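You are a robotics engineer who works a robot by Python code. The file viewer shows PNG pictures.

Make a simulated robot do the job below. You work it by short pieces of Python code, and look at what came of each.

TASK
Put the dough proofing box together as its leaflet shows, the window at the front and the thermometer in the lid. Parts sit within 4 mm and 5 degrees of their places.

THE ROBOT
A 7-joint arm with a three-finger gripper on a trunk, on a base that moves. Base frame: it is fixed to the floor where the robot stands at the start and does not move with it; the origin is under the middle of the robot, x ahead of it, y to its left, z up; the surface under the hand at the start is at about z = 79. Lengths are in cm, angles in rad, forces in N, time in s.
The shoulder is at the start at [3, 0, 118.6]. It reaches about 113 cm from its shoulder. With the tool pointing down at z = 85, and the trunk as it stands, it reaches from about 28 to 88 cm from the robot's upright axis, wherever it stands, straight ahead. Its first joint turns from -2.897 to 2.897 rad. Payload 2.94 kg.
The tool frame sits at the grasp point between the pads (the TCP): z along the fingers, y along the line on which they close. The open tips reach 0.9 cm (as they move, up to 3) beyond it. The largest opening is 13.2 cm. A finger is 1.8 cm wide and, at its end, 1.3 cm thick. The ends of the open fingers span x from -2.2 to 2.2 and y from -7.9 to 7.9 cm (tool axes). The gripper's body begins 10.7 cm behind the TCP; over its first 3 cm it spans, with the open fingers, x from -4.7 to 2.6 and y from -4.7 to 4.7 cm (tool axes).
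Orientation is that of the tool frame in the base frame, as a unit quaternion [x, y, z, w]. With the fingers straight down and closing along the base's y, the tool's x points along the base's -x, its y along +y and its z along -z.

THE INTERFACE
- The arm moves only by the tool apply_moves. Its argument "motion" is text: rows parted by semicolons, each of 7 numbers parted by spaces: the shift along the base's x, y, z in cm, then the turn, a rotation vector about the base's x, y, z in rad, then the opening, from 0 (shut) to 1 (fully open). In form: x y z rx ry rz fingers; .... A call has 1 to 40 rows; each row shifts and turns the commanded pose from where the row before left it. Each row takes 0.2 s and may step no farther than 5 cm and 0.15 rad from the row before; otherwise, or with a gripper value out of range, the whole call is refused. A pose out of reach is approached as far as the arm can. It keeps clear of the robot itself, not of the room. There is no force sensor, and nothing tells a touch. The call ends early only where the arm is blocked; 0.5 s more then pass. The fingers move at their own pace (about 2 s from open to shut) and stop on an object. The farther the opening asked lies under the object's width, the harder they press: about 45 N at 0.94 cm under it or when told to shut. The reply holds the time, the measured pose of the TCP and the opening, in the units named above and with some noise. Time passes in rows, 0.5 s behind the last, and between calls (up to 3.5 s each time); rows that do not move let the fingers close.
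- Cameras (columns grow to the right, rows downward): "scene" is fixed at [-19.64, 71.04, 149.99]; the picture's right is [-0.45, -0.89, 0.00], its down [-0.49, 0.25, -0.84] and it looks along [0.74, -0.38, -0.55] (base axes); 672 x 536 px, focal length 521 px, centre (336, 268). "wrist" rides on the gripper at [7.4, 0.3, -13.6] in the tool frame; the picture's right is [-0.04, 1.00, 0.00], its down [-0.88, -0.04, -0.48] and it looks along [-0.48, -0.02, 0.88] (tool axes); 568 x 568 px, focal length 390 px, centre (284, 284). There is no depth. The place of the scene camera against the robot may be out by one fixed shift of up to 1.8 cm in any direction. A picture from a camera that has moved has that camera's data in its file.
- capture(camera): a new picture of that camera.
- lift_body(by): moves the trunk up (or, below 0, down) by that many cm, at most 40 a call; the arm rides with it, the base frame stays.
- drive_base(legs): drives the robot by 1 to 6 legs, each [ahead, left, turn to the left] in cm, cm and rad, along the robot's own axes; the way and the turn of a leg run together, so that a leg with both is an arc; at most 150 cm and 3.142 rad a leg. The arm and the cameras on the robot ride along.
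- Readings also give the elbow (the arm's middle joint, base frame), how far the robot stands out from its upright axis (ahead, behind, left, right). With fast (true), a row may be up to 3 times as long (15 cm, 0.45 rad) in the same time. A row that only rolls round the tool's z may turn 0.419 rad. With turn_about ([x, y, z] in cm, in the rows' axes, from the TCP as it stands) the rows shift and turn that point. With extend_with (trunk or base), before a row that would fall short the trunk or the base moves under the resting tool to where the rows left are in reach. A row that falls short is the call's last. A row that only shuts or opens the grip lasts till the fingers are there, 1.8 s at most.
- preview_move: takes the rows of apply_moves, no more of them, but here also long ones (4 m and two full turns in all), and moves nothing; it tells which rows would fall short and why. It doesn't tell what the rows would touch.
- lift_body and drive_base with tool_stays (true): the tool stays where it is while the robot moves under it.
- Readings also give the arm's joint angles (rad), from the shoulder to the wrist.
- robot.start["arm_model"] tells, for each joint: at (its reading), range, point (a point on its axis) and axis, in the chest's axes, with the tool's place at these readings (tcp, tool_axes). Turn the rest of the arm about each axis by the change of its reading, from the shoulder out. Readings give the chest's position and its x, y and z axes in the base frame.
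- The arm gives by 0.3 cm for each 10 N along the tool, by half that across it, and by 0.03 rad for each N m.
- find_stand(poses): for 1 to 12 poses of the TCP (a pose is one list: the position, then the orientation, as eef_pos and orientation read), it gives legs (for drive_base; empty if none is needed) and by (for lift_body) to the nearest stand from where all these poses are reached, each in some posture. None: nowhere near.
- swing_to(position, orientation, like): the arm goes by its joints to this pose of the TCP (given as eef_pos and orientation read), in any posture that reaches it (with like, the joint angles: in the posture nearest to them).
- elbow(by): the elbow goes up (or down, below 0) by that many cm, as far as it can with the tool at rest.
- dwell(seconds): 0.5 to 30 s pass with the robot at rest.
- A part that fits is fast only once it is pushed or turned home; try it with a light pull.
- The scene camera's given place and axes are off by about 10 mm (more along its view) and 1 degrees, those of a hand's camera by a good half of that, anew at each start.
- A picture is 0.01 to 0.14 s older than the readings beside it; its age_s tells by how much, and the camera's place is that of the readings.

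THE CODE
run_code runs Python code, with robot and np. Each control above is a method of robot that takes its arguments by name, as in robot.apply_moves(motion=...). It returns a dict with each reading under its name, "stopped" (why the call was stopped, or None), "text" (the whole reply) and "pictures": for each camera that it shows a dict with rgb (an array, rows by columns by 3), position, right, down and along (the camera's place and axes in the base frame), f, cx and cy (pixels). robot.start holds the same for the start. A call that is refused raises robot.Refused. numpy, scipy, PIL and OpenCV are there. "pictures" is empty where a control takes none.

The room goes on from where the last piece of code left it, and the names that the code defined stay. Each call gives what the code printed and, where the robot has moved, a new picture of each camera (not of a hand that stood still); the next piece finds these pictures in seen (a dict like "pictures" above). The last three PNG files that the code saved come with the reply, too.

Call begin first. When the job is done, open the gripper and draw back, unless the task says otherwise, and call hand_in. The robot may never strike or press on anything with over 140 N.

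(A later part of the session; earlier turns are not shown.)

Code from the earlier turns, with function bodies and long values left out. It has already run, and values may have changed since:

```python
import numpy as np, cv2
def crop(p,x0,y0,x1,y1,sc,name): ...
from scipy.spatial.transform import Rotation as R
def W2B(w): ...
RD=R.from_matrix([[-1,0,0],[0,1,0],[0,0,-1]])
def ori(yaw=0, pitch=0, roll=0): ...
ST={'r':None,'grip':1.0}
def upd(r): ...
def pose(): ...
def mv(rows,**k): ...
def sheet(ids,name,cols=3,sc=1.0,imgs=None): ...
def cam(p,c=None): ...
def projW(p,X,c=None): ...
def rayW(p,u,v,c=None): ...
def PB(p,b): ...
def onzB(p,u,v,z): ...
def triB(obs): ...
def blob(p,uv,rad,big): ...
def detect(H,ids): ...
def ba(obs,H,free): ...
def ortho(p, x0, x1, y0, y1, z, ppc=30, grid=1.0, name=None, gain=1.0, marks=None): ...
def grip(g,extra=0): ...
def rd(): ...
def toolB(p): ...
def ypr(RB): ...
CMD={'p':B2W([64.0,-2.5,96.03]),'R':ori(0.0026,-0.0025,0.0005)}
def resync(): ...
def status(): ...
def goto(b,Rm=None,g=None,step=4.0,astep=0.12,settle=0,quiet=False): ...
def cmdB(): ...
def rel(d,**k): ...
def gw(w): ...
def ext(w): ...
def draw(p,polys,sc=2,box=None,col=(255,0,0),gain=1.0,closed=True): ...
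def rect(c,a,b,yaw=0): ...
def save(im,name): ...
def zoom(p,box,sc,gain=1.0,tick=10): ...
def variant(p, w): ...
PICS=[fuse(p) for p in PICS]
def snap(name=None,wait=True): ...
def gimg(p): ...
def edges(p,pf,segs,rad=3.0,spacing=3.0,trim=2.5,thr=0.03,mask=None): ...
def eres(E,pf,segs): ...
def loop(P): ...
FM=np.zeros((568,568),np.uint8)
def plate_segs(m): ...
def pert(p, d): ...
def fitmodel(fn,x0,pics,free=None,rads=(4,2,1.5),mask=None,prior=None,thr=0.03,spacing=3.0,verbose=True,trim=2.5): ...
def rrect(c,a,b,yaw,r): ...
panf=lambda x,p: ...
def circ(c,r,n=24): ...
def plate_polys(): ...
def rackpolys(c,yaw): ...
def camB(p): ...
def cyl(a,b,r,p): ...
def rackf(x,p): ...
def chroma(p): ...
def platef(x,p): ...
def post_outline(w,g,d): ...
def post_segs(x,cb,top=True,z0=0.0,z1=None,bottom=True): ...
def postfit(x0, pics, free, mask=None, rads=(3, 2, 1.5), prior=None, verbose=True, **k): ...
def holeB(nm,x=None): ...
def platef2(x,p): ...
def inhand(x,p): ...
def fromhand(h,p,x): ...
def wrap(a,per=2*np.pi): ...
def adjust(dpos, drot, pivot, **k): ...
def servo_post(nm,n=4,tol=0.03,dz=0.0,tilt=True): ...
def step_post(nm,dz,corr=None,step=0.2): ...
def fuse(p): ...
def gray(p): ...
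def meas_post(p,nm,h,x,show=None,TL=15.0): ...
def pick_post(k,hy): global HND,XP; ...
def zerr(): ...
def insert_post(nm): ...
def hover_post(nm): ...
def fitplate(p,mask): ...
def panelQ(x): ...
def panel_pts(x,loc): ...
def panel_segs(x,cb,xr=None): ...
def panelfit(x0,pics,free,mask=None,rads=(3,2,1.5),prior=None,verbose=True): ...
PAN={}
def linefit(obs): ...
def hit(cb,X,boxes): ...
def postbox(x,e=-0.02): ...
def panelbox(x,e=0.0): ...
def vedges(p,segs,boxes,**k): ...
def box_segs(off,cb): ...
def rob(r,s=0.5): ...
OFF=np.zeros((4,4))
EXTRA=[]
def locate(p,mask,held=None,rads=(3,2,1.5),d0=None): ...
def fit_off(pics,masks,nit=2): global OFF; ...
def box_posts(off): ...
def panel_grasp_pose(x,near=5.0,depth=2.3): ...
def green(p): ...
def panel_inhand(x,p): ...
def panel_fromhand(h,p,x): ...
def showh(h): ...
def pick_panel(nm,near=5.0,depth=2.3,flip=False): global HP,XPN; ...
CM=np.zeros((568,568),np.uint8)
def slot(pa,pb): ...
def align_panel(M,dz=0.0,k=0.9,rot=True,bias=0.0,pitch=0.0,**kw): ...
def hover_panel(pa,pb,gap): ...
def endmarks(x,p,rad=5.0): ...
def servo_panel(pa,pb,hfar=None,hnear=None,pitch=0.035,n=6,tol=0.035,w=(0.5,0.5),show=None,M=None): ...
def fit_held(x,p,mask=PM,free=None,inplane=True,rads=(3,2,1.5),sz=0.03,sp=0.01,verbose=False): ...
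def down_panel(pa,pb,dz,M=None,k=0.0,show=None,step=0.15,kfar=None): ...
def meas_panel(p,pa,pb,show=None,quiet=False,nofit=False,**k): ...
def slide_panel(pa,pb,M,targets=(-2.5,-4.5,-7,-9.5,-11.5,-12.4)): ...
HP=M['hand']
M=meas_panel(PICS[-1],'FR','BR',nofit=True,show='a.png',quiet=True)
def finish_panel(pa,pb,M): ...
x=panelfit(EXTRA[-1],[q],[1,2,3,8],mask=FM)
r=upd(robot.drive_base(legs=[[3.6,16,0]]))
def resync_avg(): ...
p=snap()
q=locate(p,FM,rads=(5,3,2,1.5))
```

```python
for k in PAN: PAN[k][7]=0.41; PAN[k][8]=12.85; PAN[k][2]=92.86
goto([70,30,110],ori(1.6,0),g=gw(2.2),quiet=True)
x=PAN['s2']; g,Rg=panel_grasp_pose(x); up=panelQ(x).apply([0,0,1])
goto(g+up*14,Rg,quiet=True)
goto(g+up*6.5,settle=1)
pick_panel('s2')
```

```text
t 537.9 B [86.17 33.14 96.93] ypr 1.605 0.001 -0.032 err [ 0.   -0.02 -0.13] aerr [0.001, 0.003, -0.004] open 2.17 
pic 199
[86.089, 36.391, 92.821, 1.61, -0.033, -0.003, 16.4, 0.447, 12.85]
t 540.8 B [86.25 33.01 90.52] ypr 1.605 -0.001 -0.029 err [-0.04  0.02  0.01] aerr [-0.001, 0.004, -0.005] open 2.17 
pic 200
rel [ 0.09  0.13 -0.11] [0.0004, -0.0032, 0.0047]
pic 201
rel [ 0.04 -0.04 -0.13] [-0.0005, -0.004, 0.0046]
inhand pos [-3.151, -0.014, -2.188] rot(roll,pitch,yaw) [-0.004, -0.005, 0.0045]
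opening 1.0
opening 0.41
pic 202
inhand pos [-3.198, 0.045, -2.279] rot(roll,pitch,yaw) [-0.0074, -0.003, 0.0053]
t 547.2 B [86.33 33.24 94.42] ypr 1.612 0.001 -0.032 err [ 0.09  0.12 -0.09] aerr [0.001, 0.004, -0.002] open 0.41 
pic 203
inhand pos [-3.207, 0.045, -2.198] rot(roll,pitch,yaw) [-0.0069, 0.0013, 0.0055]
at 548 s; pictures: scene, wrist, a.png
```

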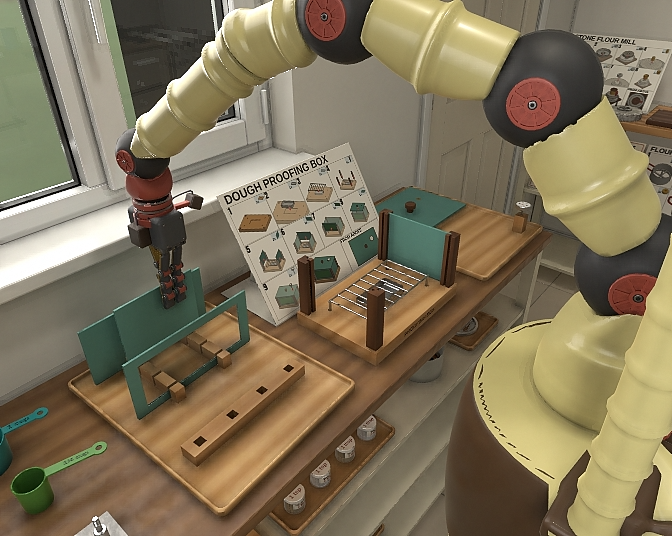

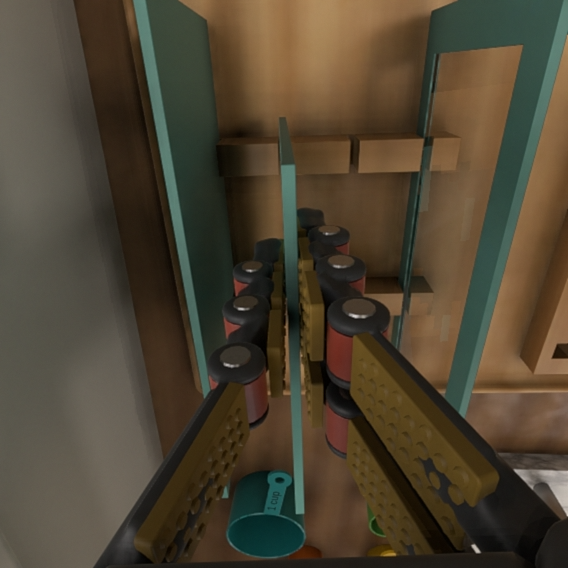

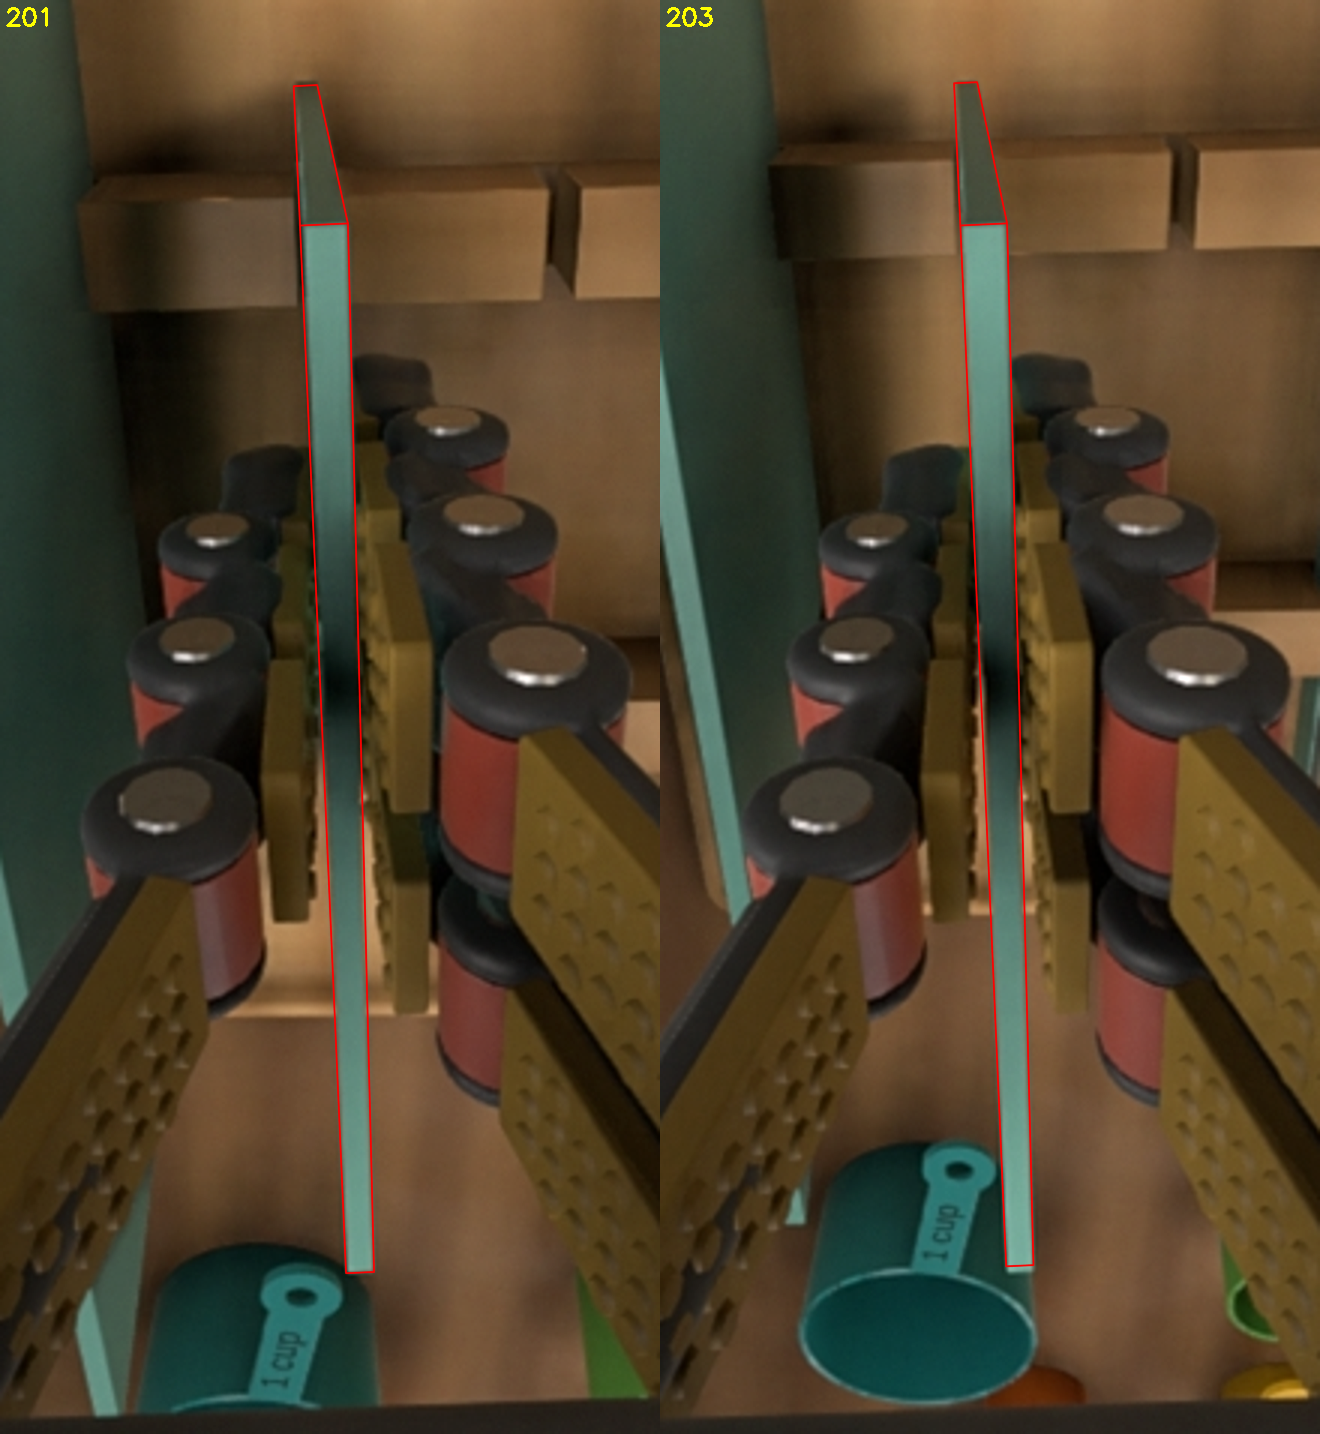

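```python
b=cmdB(); goto([b[0]-0.4,b[1],109.5],ori(1.609,0,0),step=2.5,quiet=True)
goto([66,30,109.5],quiet=True)
t,Rt=hover_panel('FL','BL',3.0)
goto([t[0],18,109.5],Rt,quiet=True)
goto([t[0],t[1],109.5],quiet=True)
t,Rt=hover_panel('FL','BL',1.2); goto(t,Rt,step=1.0,settle=2); ST['dloc']=None; XPN[7]=0.39
p=snap(); M=meas_panel(p,'FL','BL'); HP=M['hand']
M,ok=servo_panel('FL','BL',hfar=0.25,M=M,n=5,tol=0.05,show='a.png'); print(ok)
```

```text
t 557.4 B [ 60.9   10.34 107.39] ypr -0.008 -0.000 0.008 err [-0.15  0.01 -0.02] aerr [0.001, 0.002, -0.003] open 0.41 
pic 204
lat [0.076, 0.078] gap [0.033, 0.183] h [1.3, 1.24] roll 0.0123 pitch 0.0040 | n 484 med 0.13 [-0.02 -0.05 -0.04] | inhand pos [-3.224, 0.034, -2.293] rot(roll,pitch,yaw) [0.0008, 0.0027, 0.0057]
pic 205
lat [-0.042, -0.041] gap [0.142, 0.083] h [0.83, 0.28] roll -0.0043 pitch 0.0334 | n 506 med 0.14 [-0.01 -0.03  0.01] | inhand pos [-3.221, 0.035, -2.313] rot(roll,pitch,yaw) [-0.0004, 0.0033, 0.0054]
True
at 560 s; pictures: scene, wrist, a.png
```

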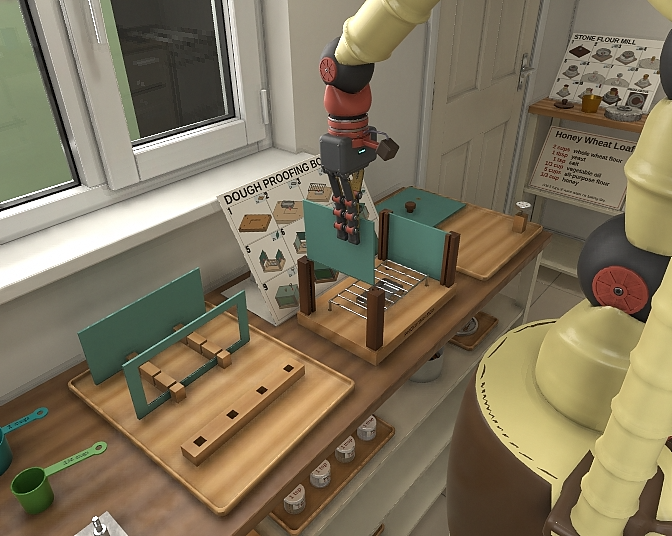

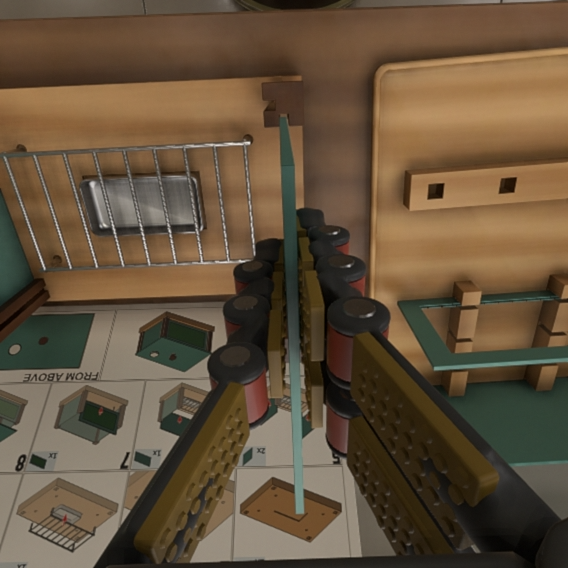

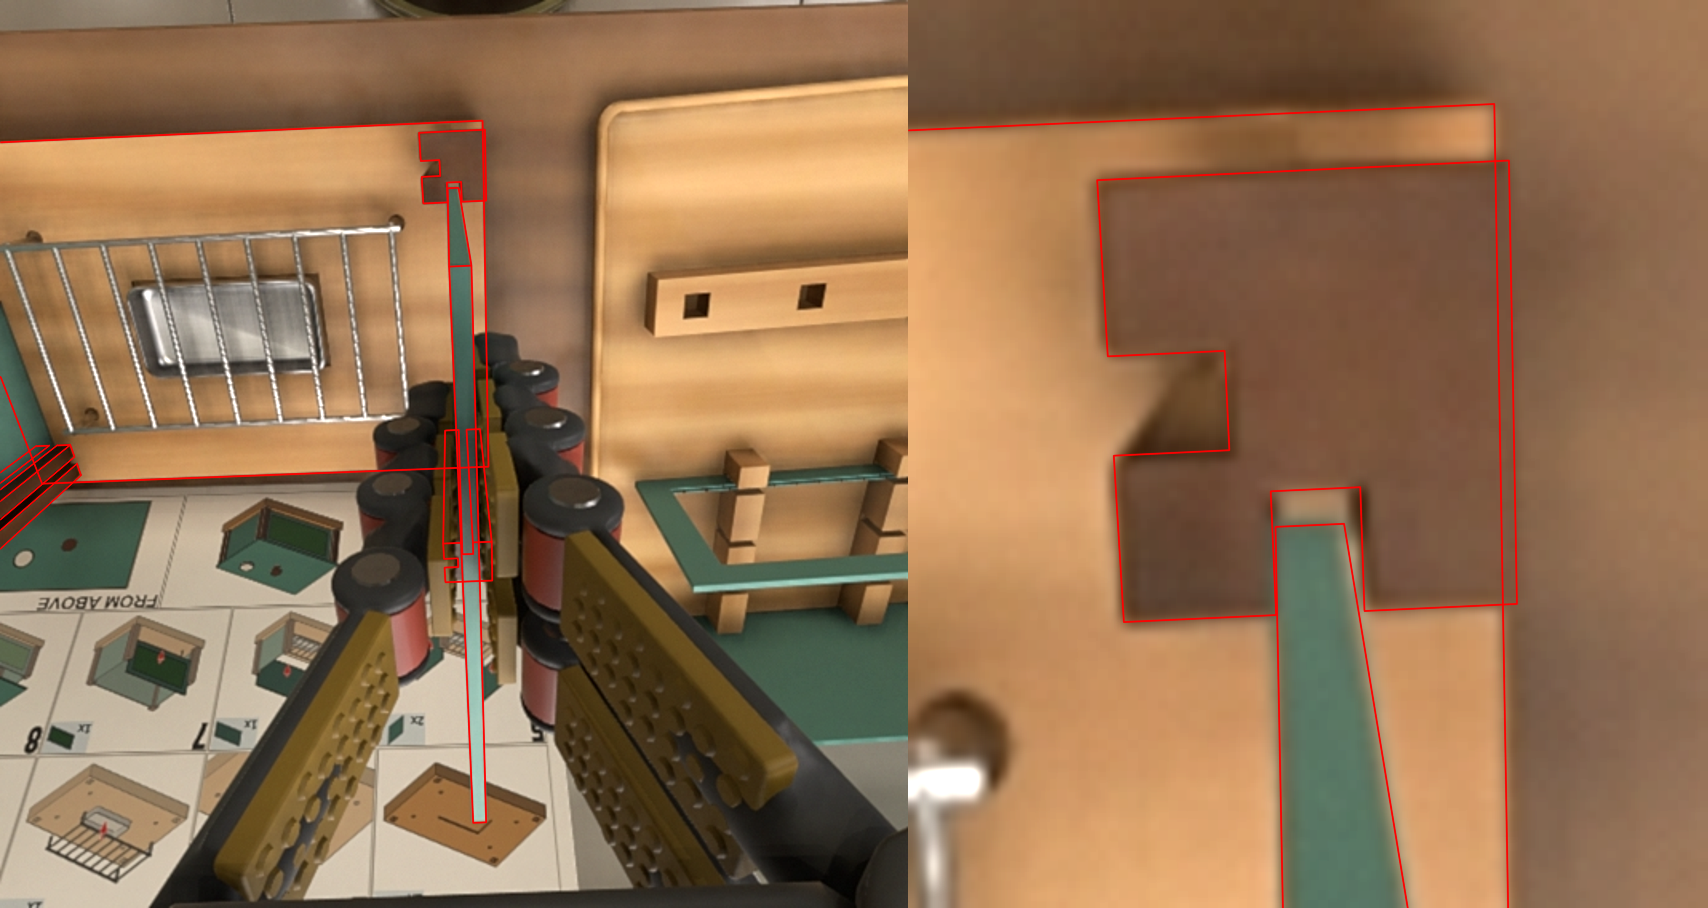

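```python
HP=M['hand']
M=down_panel('FL','BL',-0.17,M,k=0.5)
print(M['lat'])
if abs(M['lat'][1])<0.06:
    M=down_panel('FL','BL',-0.5,show='a.png')
sc=robot.capture(camera='scene')['pictures']['scene']; crop(sc,290,235,395,310,12,'b.png')
```

```text
pic 206
lat [-0.057, -0.062] gap [0.18, 0.045] h [0.71, 0.15] roll -0.0050 pitch 0.0337 | n 507 med 0.14 [-0.01 -0.03  0.04] | inhand pos [-3.219, 0.037, -2.317] rot(roll,pitch,yaw) [-0.0014, 0.0032, 0.0053]
   zerr -0.00 0.01
[-0.06 -0.06]
at 561 s; pictures: scene, wrist, b.png
```

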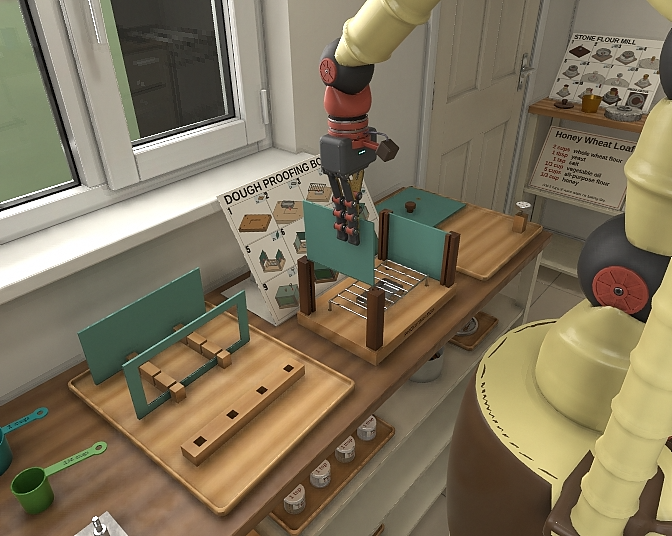

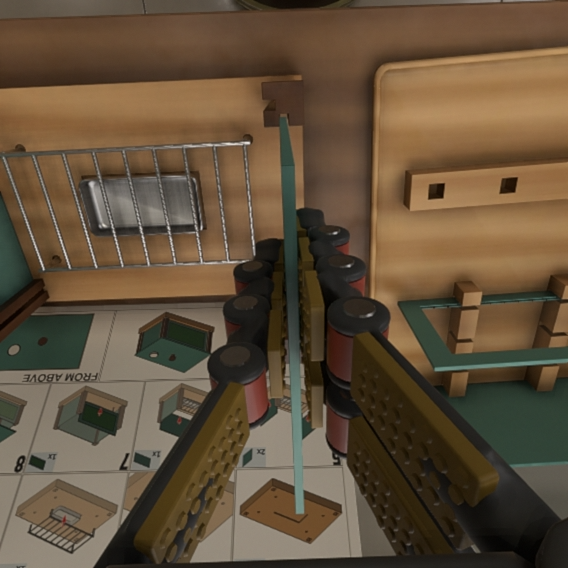

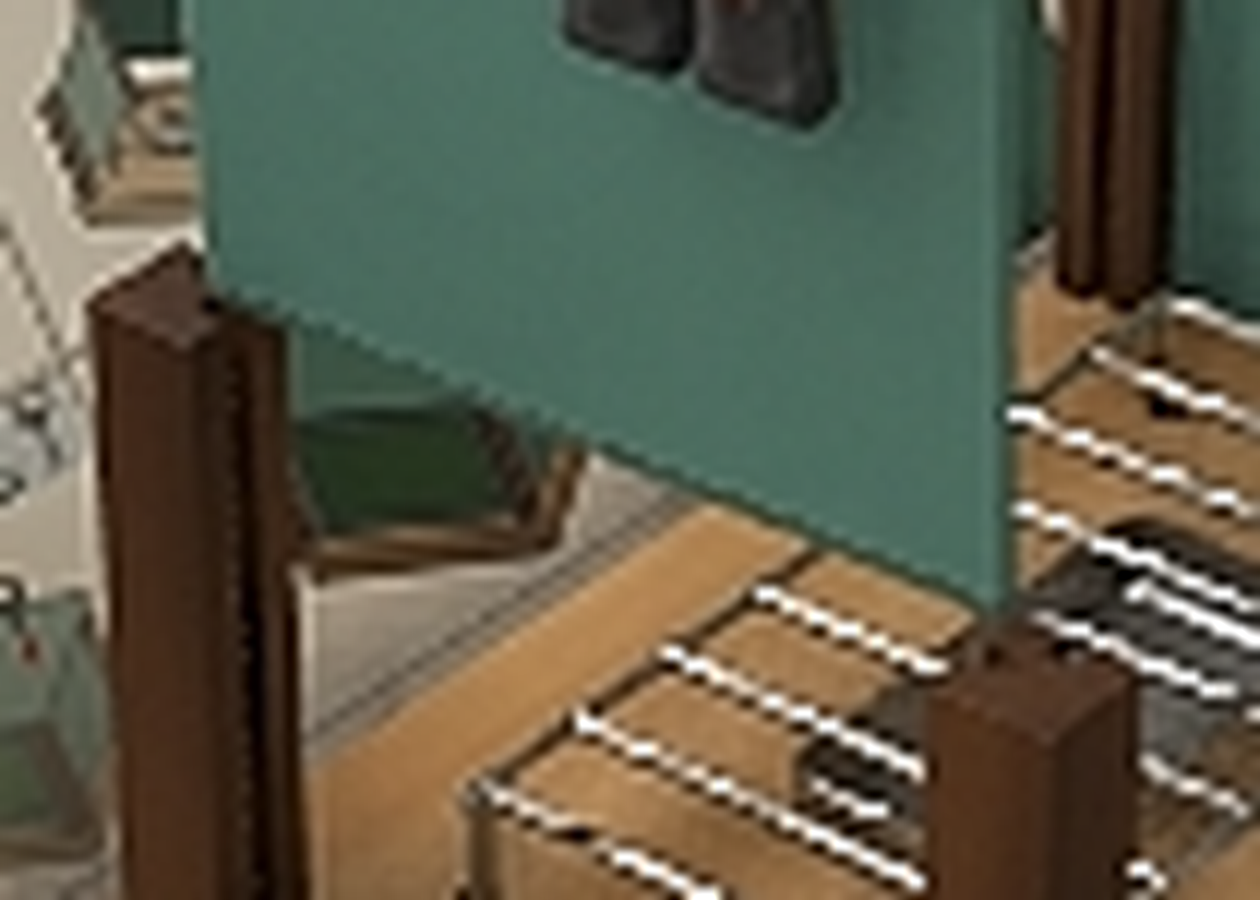

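```python
def trim_panel(pa,pb,M,i,hh,n=6,tol=0.045):
    for it in range(n):
        g=(M['gap'][1]-M['gap'][0])/2; dz=hh-M['h'][i]
        if abs(M['lat'][i])<tol and abs(M['lat'][1-i])<0.14 and M['gap'][i]>0.06 and abs(g)<0.1 and abs(dz)<0.12: return M,True
        dl=M['lat'][1]-M['lat'][0]; L=M['x'][6]
        dyaw=-dl/L*0.8 if abs(dl)>0.08 else 0.0
        dp=-M['n']*M['lat'][i]*0.7+M['u']*g*0.7+[0,0,dz*0.8]
        adjust(dp,[0,0,dyaw],M['cf'] if i else M['cn'],settle=2,quiet=True,step=0.2)
        M=meas_panel(snap(),pa,pb)
    return M,False
def enter_corner(pa,pb,M,i,show=None):
    for attempt in range(4):
        M,ok=trim_panel(pa,pb,M,i,0.17)
        if not ok: print('not trimmed'); return M,False
        h0=M['hand']; M=down_panel(pa,pb,-0.38-M['h'][i],show=show)
        dpit=(RD*M['hand'][1]).as_rotvec()[1]-(RD*h0[1]).as_rotvec()[1]
        if M['h'][i]<-0.24 and abs(dpit)<0.008: return M,True
        print('blocked: back up'); M=down_panel(pa,pb,0.55)
        return M,False
    return M,False
M,ok=enter_corner('FL','BL',M,1); print('far',ok)
if ok: M,ok=enter_corner('FL','BL',M,0,show='a.png'); print('near',ok)
sc=robot.capture(camera='scene')['pictures']['scene']; crop(sc,290,235,395,310,12,'b.png')
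```

```text
pic 207
lat [-0.028, -0.034] gap [0.113, 0.113] h [0.69, 0.14] roll -0.0060 pitch 0.0337 | n 502 med 0.12 [ 0.02 -0.04  0.01] | inhand pos [-3.219, 0.039, -2.318] rot(roll,pitch,yaw) [-0.0021, 0.0033, 0.0053]
pic 208
lat [-0.009, -0.018] gap [0.051, 0.175] h [0.21, -0.37] roll -0.0061 pitch 0.0359 | n 499 med 0.13 [-0.06 -0.05 -0.  ] | inhand pos [-3.213, 0.04, -2.334] rot(roll,pitch,yaw) [-0.0026, 0.0052, 0.0052]
   zerr -0.03 -0.01
far True
pic 209
lat [-0.005, -0.012] gap [0.12, 0.106] h [0.11, -0.45] roll -0.0062 pitch 0.0340 | n 500 med 0.13 [-0.08 -0.02 -0.03] | inhand pos [-3.219, 0.042, -2.316] rot(roll,pitch,yaw) [-0.0028, 0.0035, 0.0053]
pic 210
lat [0.023, 0.015] gap [0.058, 0.169] h [-0.3, -0.89] roll -0.0067 pitch 0.0361 | n 494 med 0.12 [-0.04 -0.01 -0.02] | inhand pos [-3.21, 0.043, -2.338] rot(roll,pitch,yaw) [-0.0033, 0.0057, 0.0053]
   zerr -0.01 0.00
near True
at 567 s; pictures: scene, wrist, a.png, b.png
```

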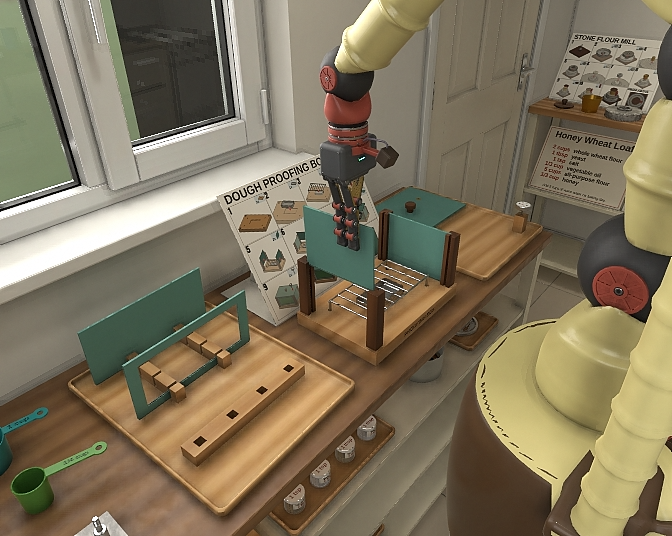

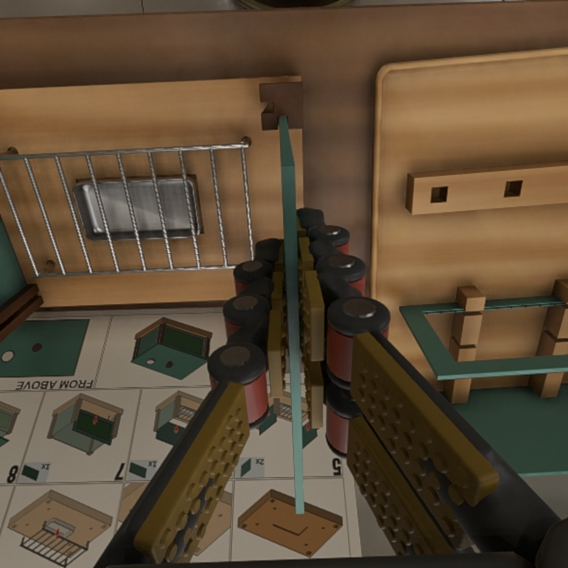

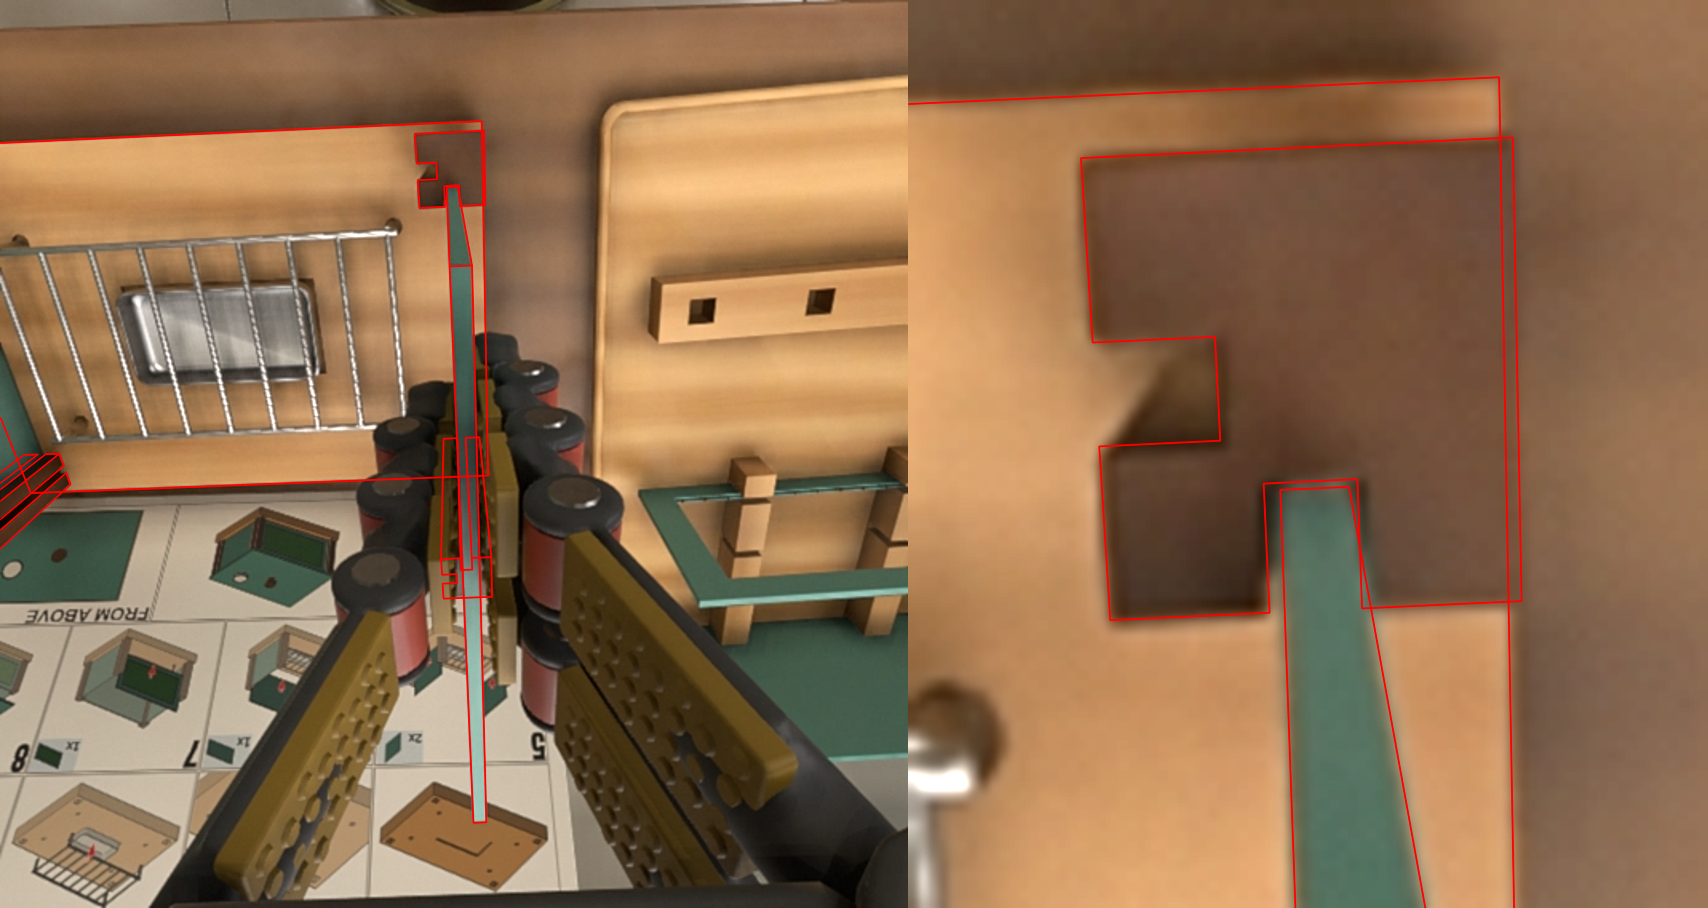

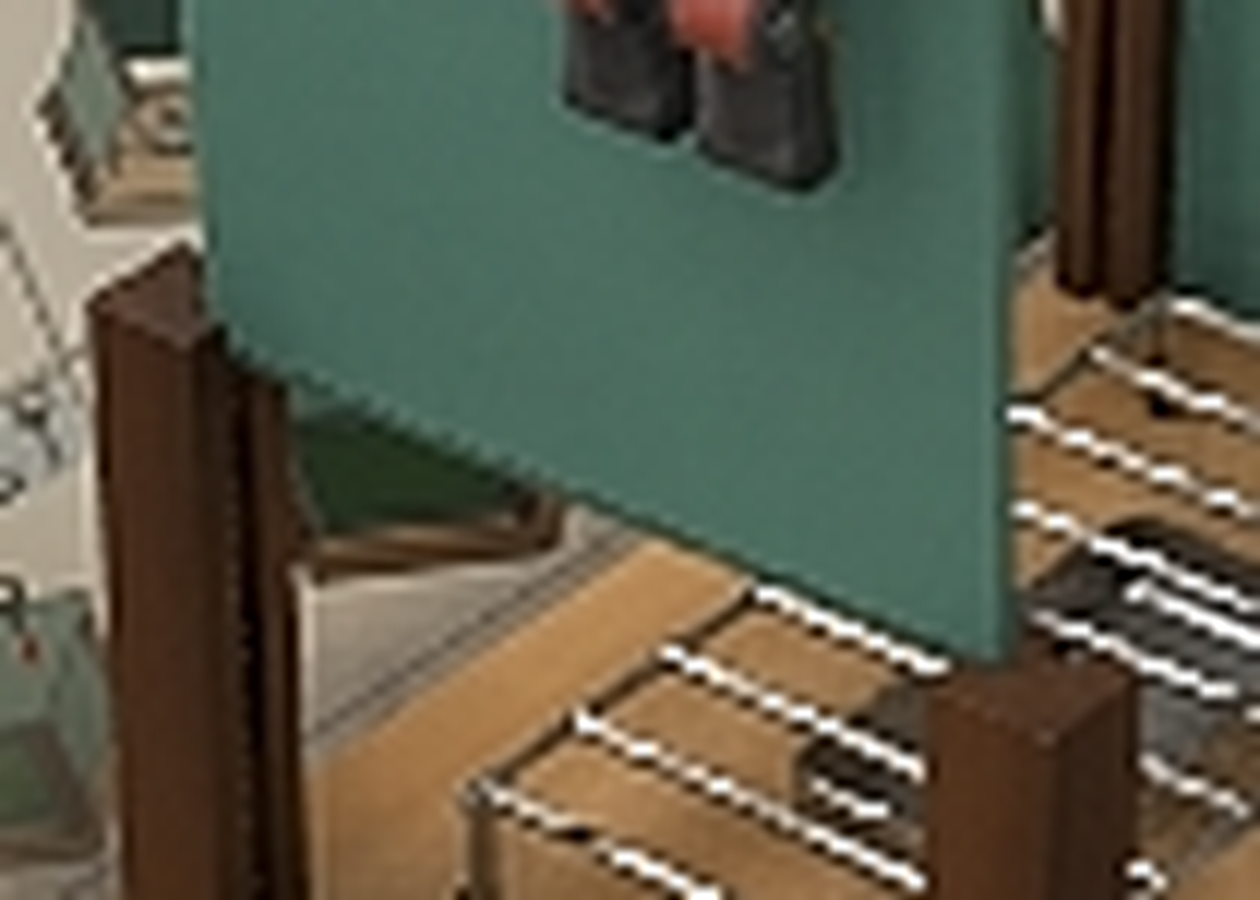

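```python
def run_down(pa,pb,M):
    rel([0,0,-0.6],step=0.15,settle=1,quiet=True); M=meas_panel(snap(),pa,pb,nofit=True)
    assert zerr()<0.3 and M['h'].max()<-0.7
    align_panel(M,rot=True,pitch=0.0,k=0.6); M=meas_panel(snap(),pa,pb,nofit=True)
    M=slide_panel(pa,pb,M)
    assert M['h'].mean()<-12.1
    finish_panel(pa,pb,M)
    a,b,u,n=slot(pa,pb); EXTRA[-1][2]=a[2]-0.18; EXTRA[-1][8]=12.87
run_down('FL','BL',M)
goto([62,5,106],ori(0,0),g=1.0,quiet=True)
box2=[]
for b,yaw,pit in [([62,-3.5,110],0,-0.15),([63,8,104],0,-0.2),([63,-15,104],0,-0.2),([64,-12,106],-1.57,-0.15),([64,3,108],-1.57,-0.2),([64,6,106],1.57,-0.15),([64,-9,108],1.57,-0.2)]:
    goto(b,ori(yaw,pit),settle=1,quiet=True); box2.append(snap())
qs=fit_off(box2,[FM]*len(box2),nit=3)
save(draw(qs[0],[np.array(s) for s in box_segs(OFF,camB(qs[0]))],3.2,(50,80,520,390),gain=1.4),'a.png')
```

```text
pic 211
lat [-0.018, -0.019] gap [0.138, 0.087] h [-0.91, -1.46] roll -0.0030 pitch 0.0338 | n 494 med 0.15 [-0.01 -0.06 -0.01] | top marks [-0.0, 0.3]
pic 212
lat [-0.013, -0.016] gap [0.066, 0.151] h [-1.18, -1.27] roll -0.0006 pitch 0.0055 | n 493 med 0.11 [ 0.03 -0.06  0.03] | top marks [0.0, 0.1]
pic 213
lat [-0.037, -0.041] gap [0.109, 0.107] h [-2.52, -2.57] roll -0.0010 pitch 0.0028 | n 479 med 0.11 [-0.03 -0.07 -0.03] | top marks [-0.0, 0.6]
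   zerr -0.07 -0.06
pic 214
lat [-0.026, -0.027] gap [0.11, 0.106] h [-4.45, -4.5] roll 0.0005 pitch 0.0030 | n 430 med 0.11 [-0.02 -0.14 -0.03] | top marks [-0.0, -0.3]
   zerr 0.07 0.06
pic 215
lat [0.053, 0.057] gap [0.073, 0.143] h [-6.97, -7.02] roll -0.0011 pitch 0.0032 | n 412 med 0.17 [-0.11 -0.05 -0.  ] | top marks [-0.1, -0.7]
   zerr -0.08 -0.07
pic 216
lat [-0.03, -0.034] gap [0.126, 0.09] h [-9.42, -9.49] roll -0.0016 pitch 0.0041 | n 417 med 0.14 [-0.05 -0.07  0.04] | top marks [-0.2, -0.3]
   zerr -0.02 -0.01
pic 217
lat [0.011, 0.0] gap [0.077, 0.139] h [-11.47, -11.53] roll -0.0010 pitch 0.0039 | n 433 med 0.16 [-0.07 -0.06  0.04] | top marks [-0.6, 0.2]
   zerr -0.07 -0.03
pic 218
lat [-0.018, -0.028] gap [0.115, 0.102] h [-12.37, -12.44] roll -0.0019 pitch 0.0040 | n 451 med 0.21 [-0.04 -0.11  0.03] | top marks [-1.3, 0.0]
   zerr -0.03 -0.01
pic 219
lat [-0.019, -0.042] gap [0.186, 0.03] h [-12.96, -12.96] roll -0.0040 pitch 0.0004 | n 471 med 0.20 [-0.03 -0.11  0.03] | top marks [-1.8, 1.5]
   zerr 0.05
pic 220
lat [-0.027, -0.052] gap [0.183, 0.033] h [-12.96, -12.97] roll -0.0008 pitch 0.0003 | n 474 med 0.19 [-0.01 -0.03  0.05] | top marks [-1.8, 1.3]
   zerr 0.25
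opening 1.02
opening 2.22
pic 221
pic 222
pic 223
pic 224
pic 225
pic 226
pic 227
pic 228
pic 229
['FR', 'BR', 'BL', 'FL'] [[-0.005, -0.002, -0.013, 0.048], [-0.006, 0.003, 0.004, 0.048], [0.003, 0.008, 0.013, 0.048], [-0.002, -0.001, -0.002, 0.048]]
[[0.08, -0.09, -0.04, -0.05, 0.03, -0.01], [-0.07, -0.05, -0.03, 0.2, 0.01, 0.07], [-0.02, -0.09, 0.05, -0.16, 0.0, -0.0], [0.08, -0.1, -0.05, -0.02, -0.1, 0.08], [-0.09, 0.05, 0.05, 0.1, 0.03, -0.02], [0.02, -0.15, 0.05, -0.04, -0.06, 0.04], [0.03, -0.01, 0.01, 0.1, 0.06, 0.11]]
at 615 s; pictures: scene, wrist, a.png
```

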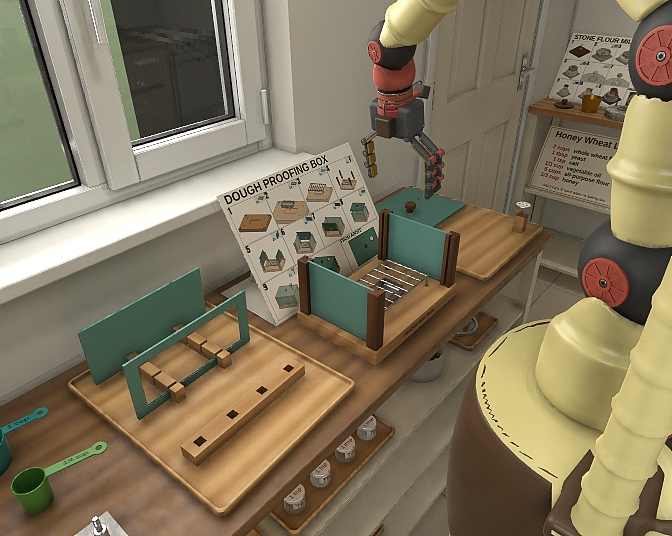

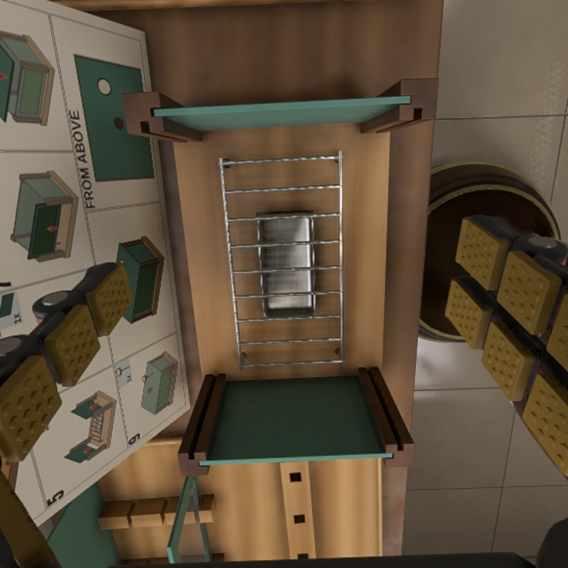

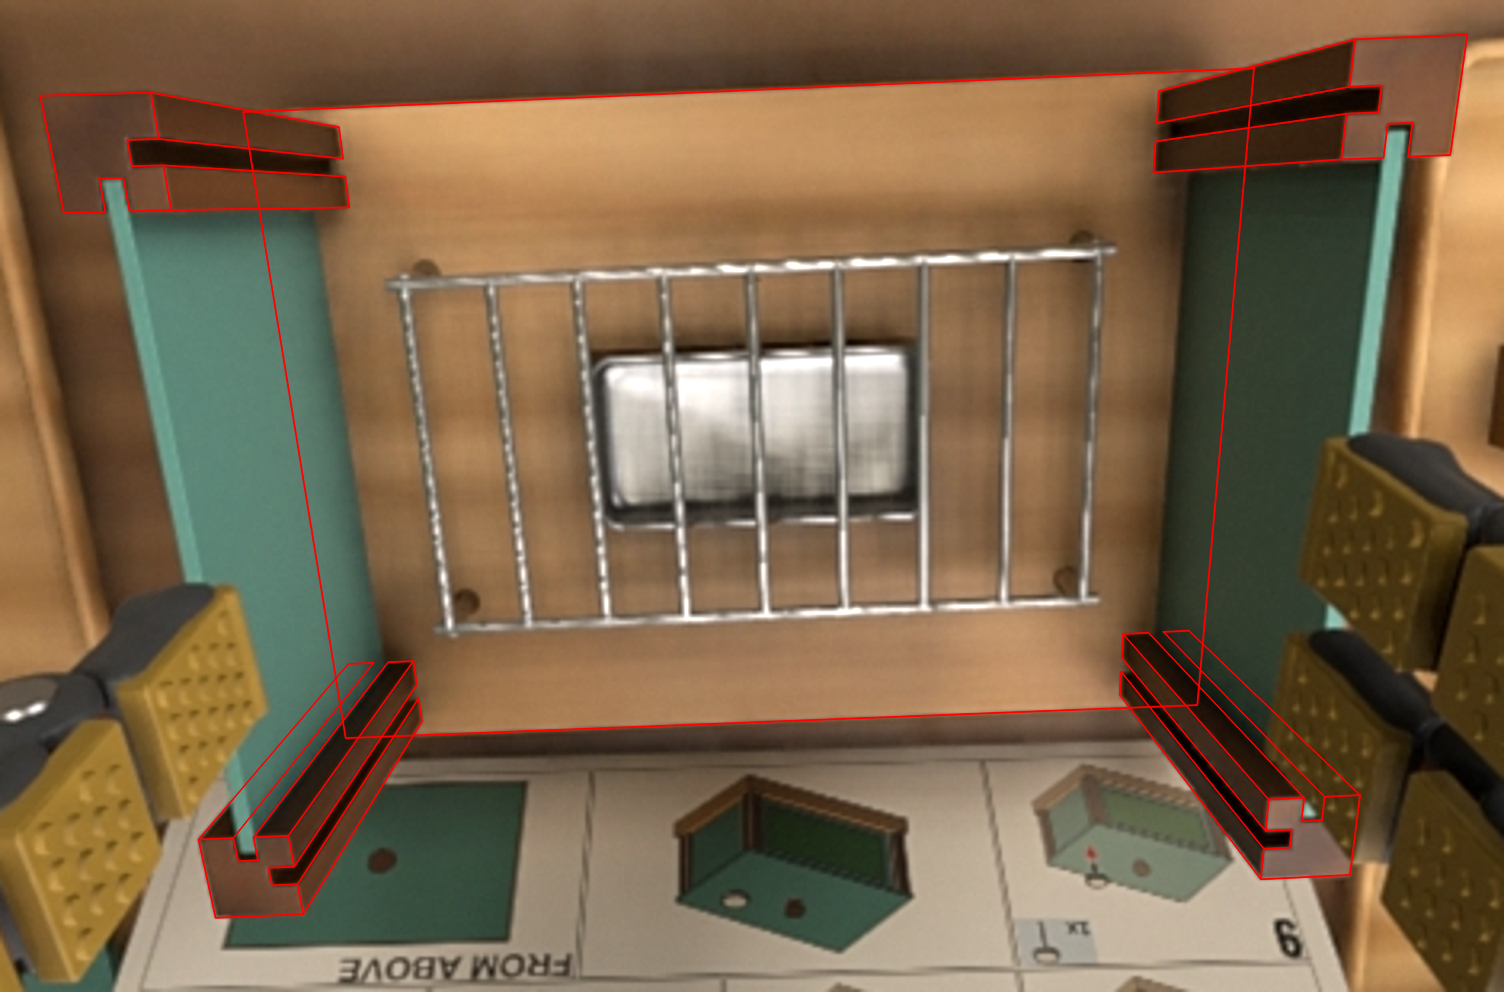

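```python
goto([68,30,112],ori(0,0),quiet=True)
sl=[]
for b,yaw,pit in [([78,45,104],0,0.6),([80,45,114],0,0.3),([86,45,113],-0.8,0),([88,45,113],-1.53,0)]:
    goto(b,ori(yaw,pit),settle=1,quiet=True); sl.append(snap())
ls=[np.array([[x_,y_,z_] for y_ in np.linspace(20,60,5)]) for x_,z_ in [(95.86,100.46),(95.01,103.27)]]
sheet([q['id'] for q in sl],'a.png',2,1.0,[draw(q,[l for l in ls],1.4,closed=False) for q in sl])
```

```text
pic 230
pic 231
pic 232
pic 233
at 628 s; pictures: scene, wrist, a.png
```

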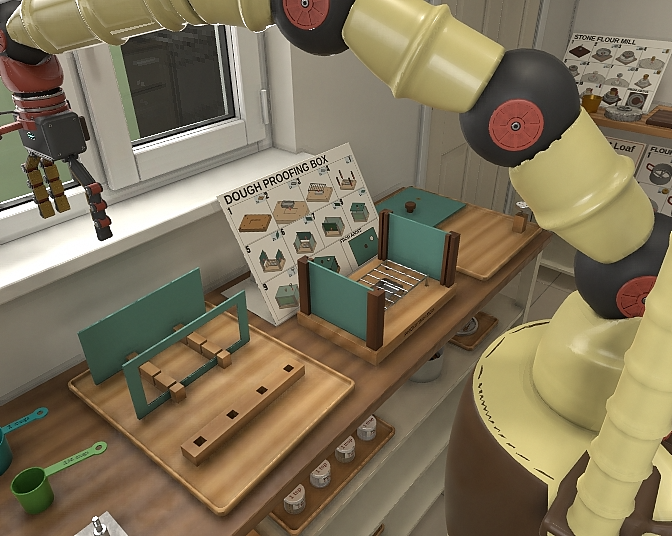

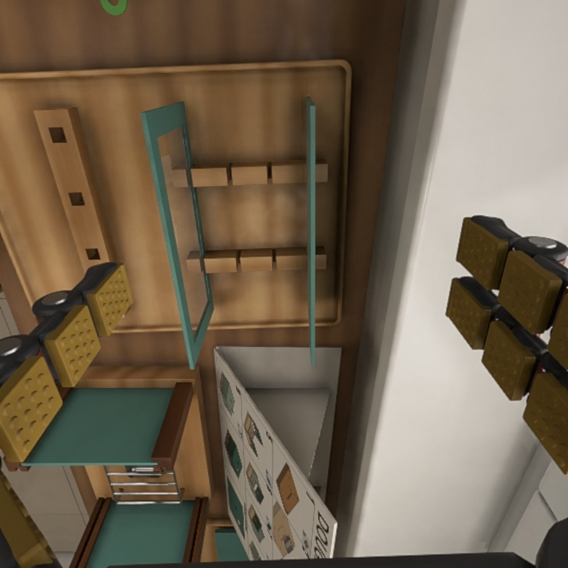

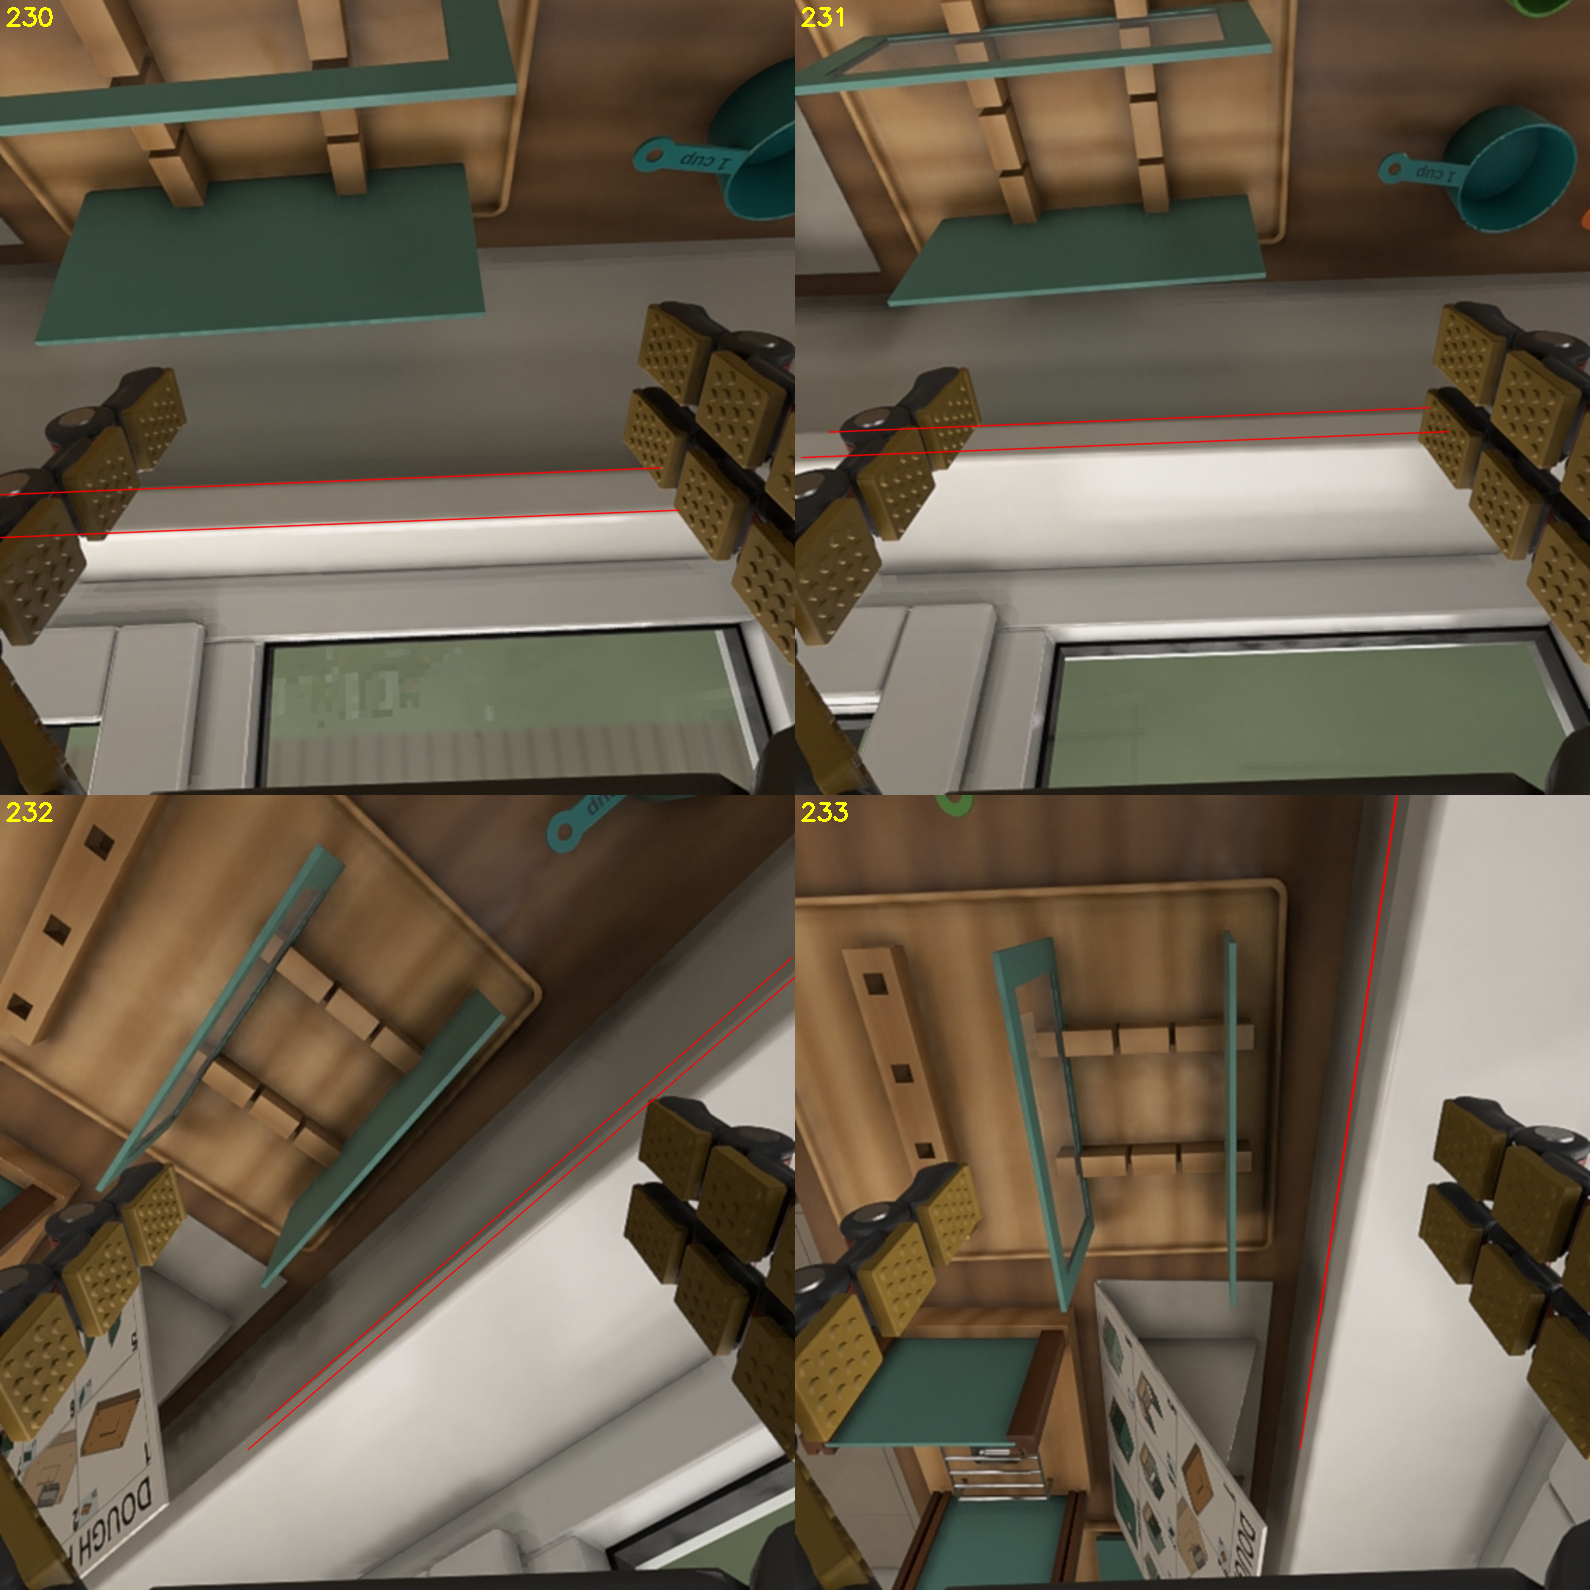

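```python
x=PAN['bk'].copy(); x=panelfit(x,sl,[0,1,2,3,4],mask=FM); PAN['bk'][[0,1,3,4]]=x[[0,1,3,4]]
x=PAN['bk'].copy(); x[3]-=np.pi; x[4]*=-1
g,Rg=panel_grasp_pose(x); up=panelQ(x).apply([0,0,1]); print(g,up)
grip(gw(2.2))
goto(g+up*14,Rg,quiet=True)
goto(g+up*6.5,settle=1); p0=snap()
save(draw(p0,[np.array(s) for s in panel_segs(x,camB(p0))]+[np.array([[96.2,y_,100.4] for y_ in (30,40,50)])],2.2,gain=1.2,closed=False),'a.png')
```

```text
fit [90.742, 36.424, 92.761, 1.609, -0.035, 0.0, 26.4, 0.41, 12.85] n 1727 med 0.28
[90.51 44.62 90.56] [-0.04 -0.    1.  ]
opening 2.26
t 632.6 B [90.37 44.32 97.05] ypr -1.534 0.001 0.032 err [ 0.09 -0.29 -0.01] aerr [-0.002, 0.004, -0.002] open 2.19 
pic 234
at 633 s; pictures: scene, wrist, a.png
```

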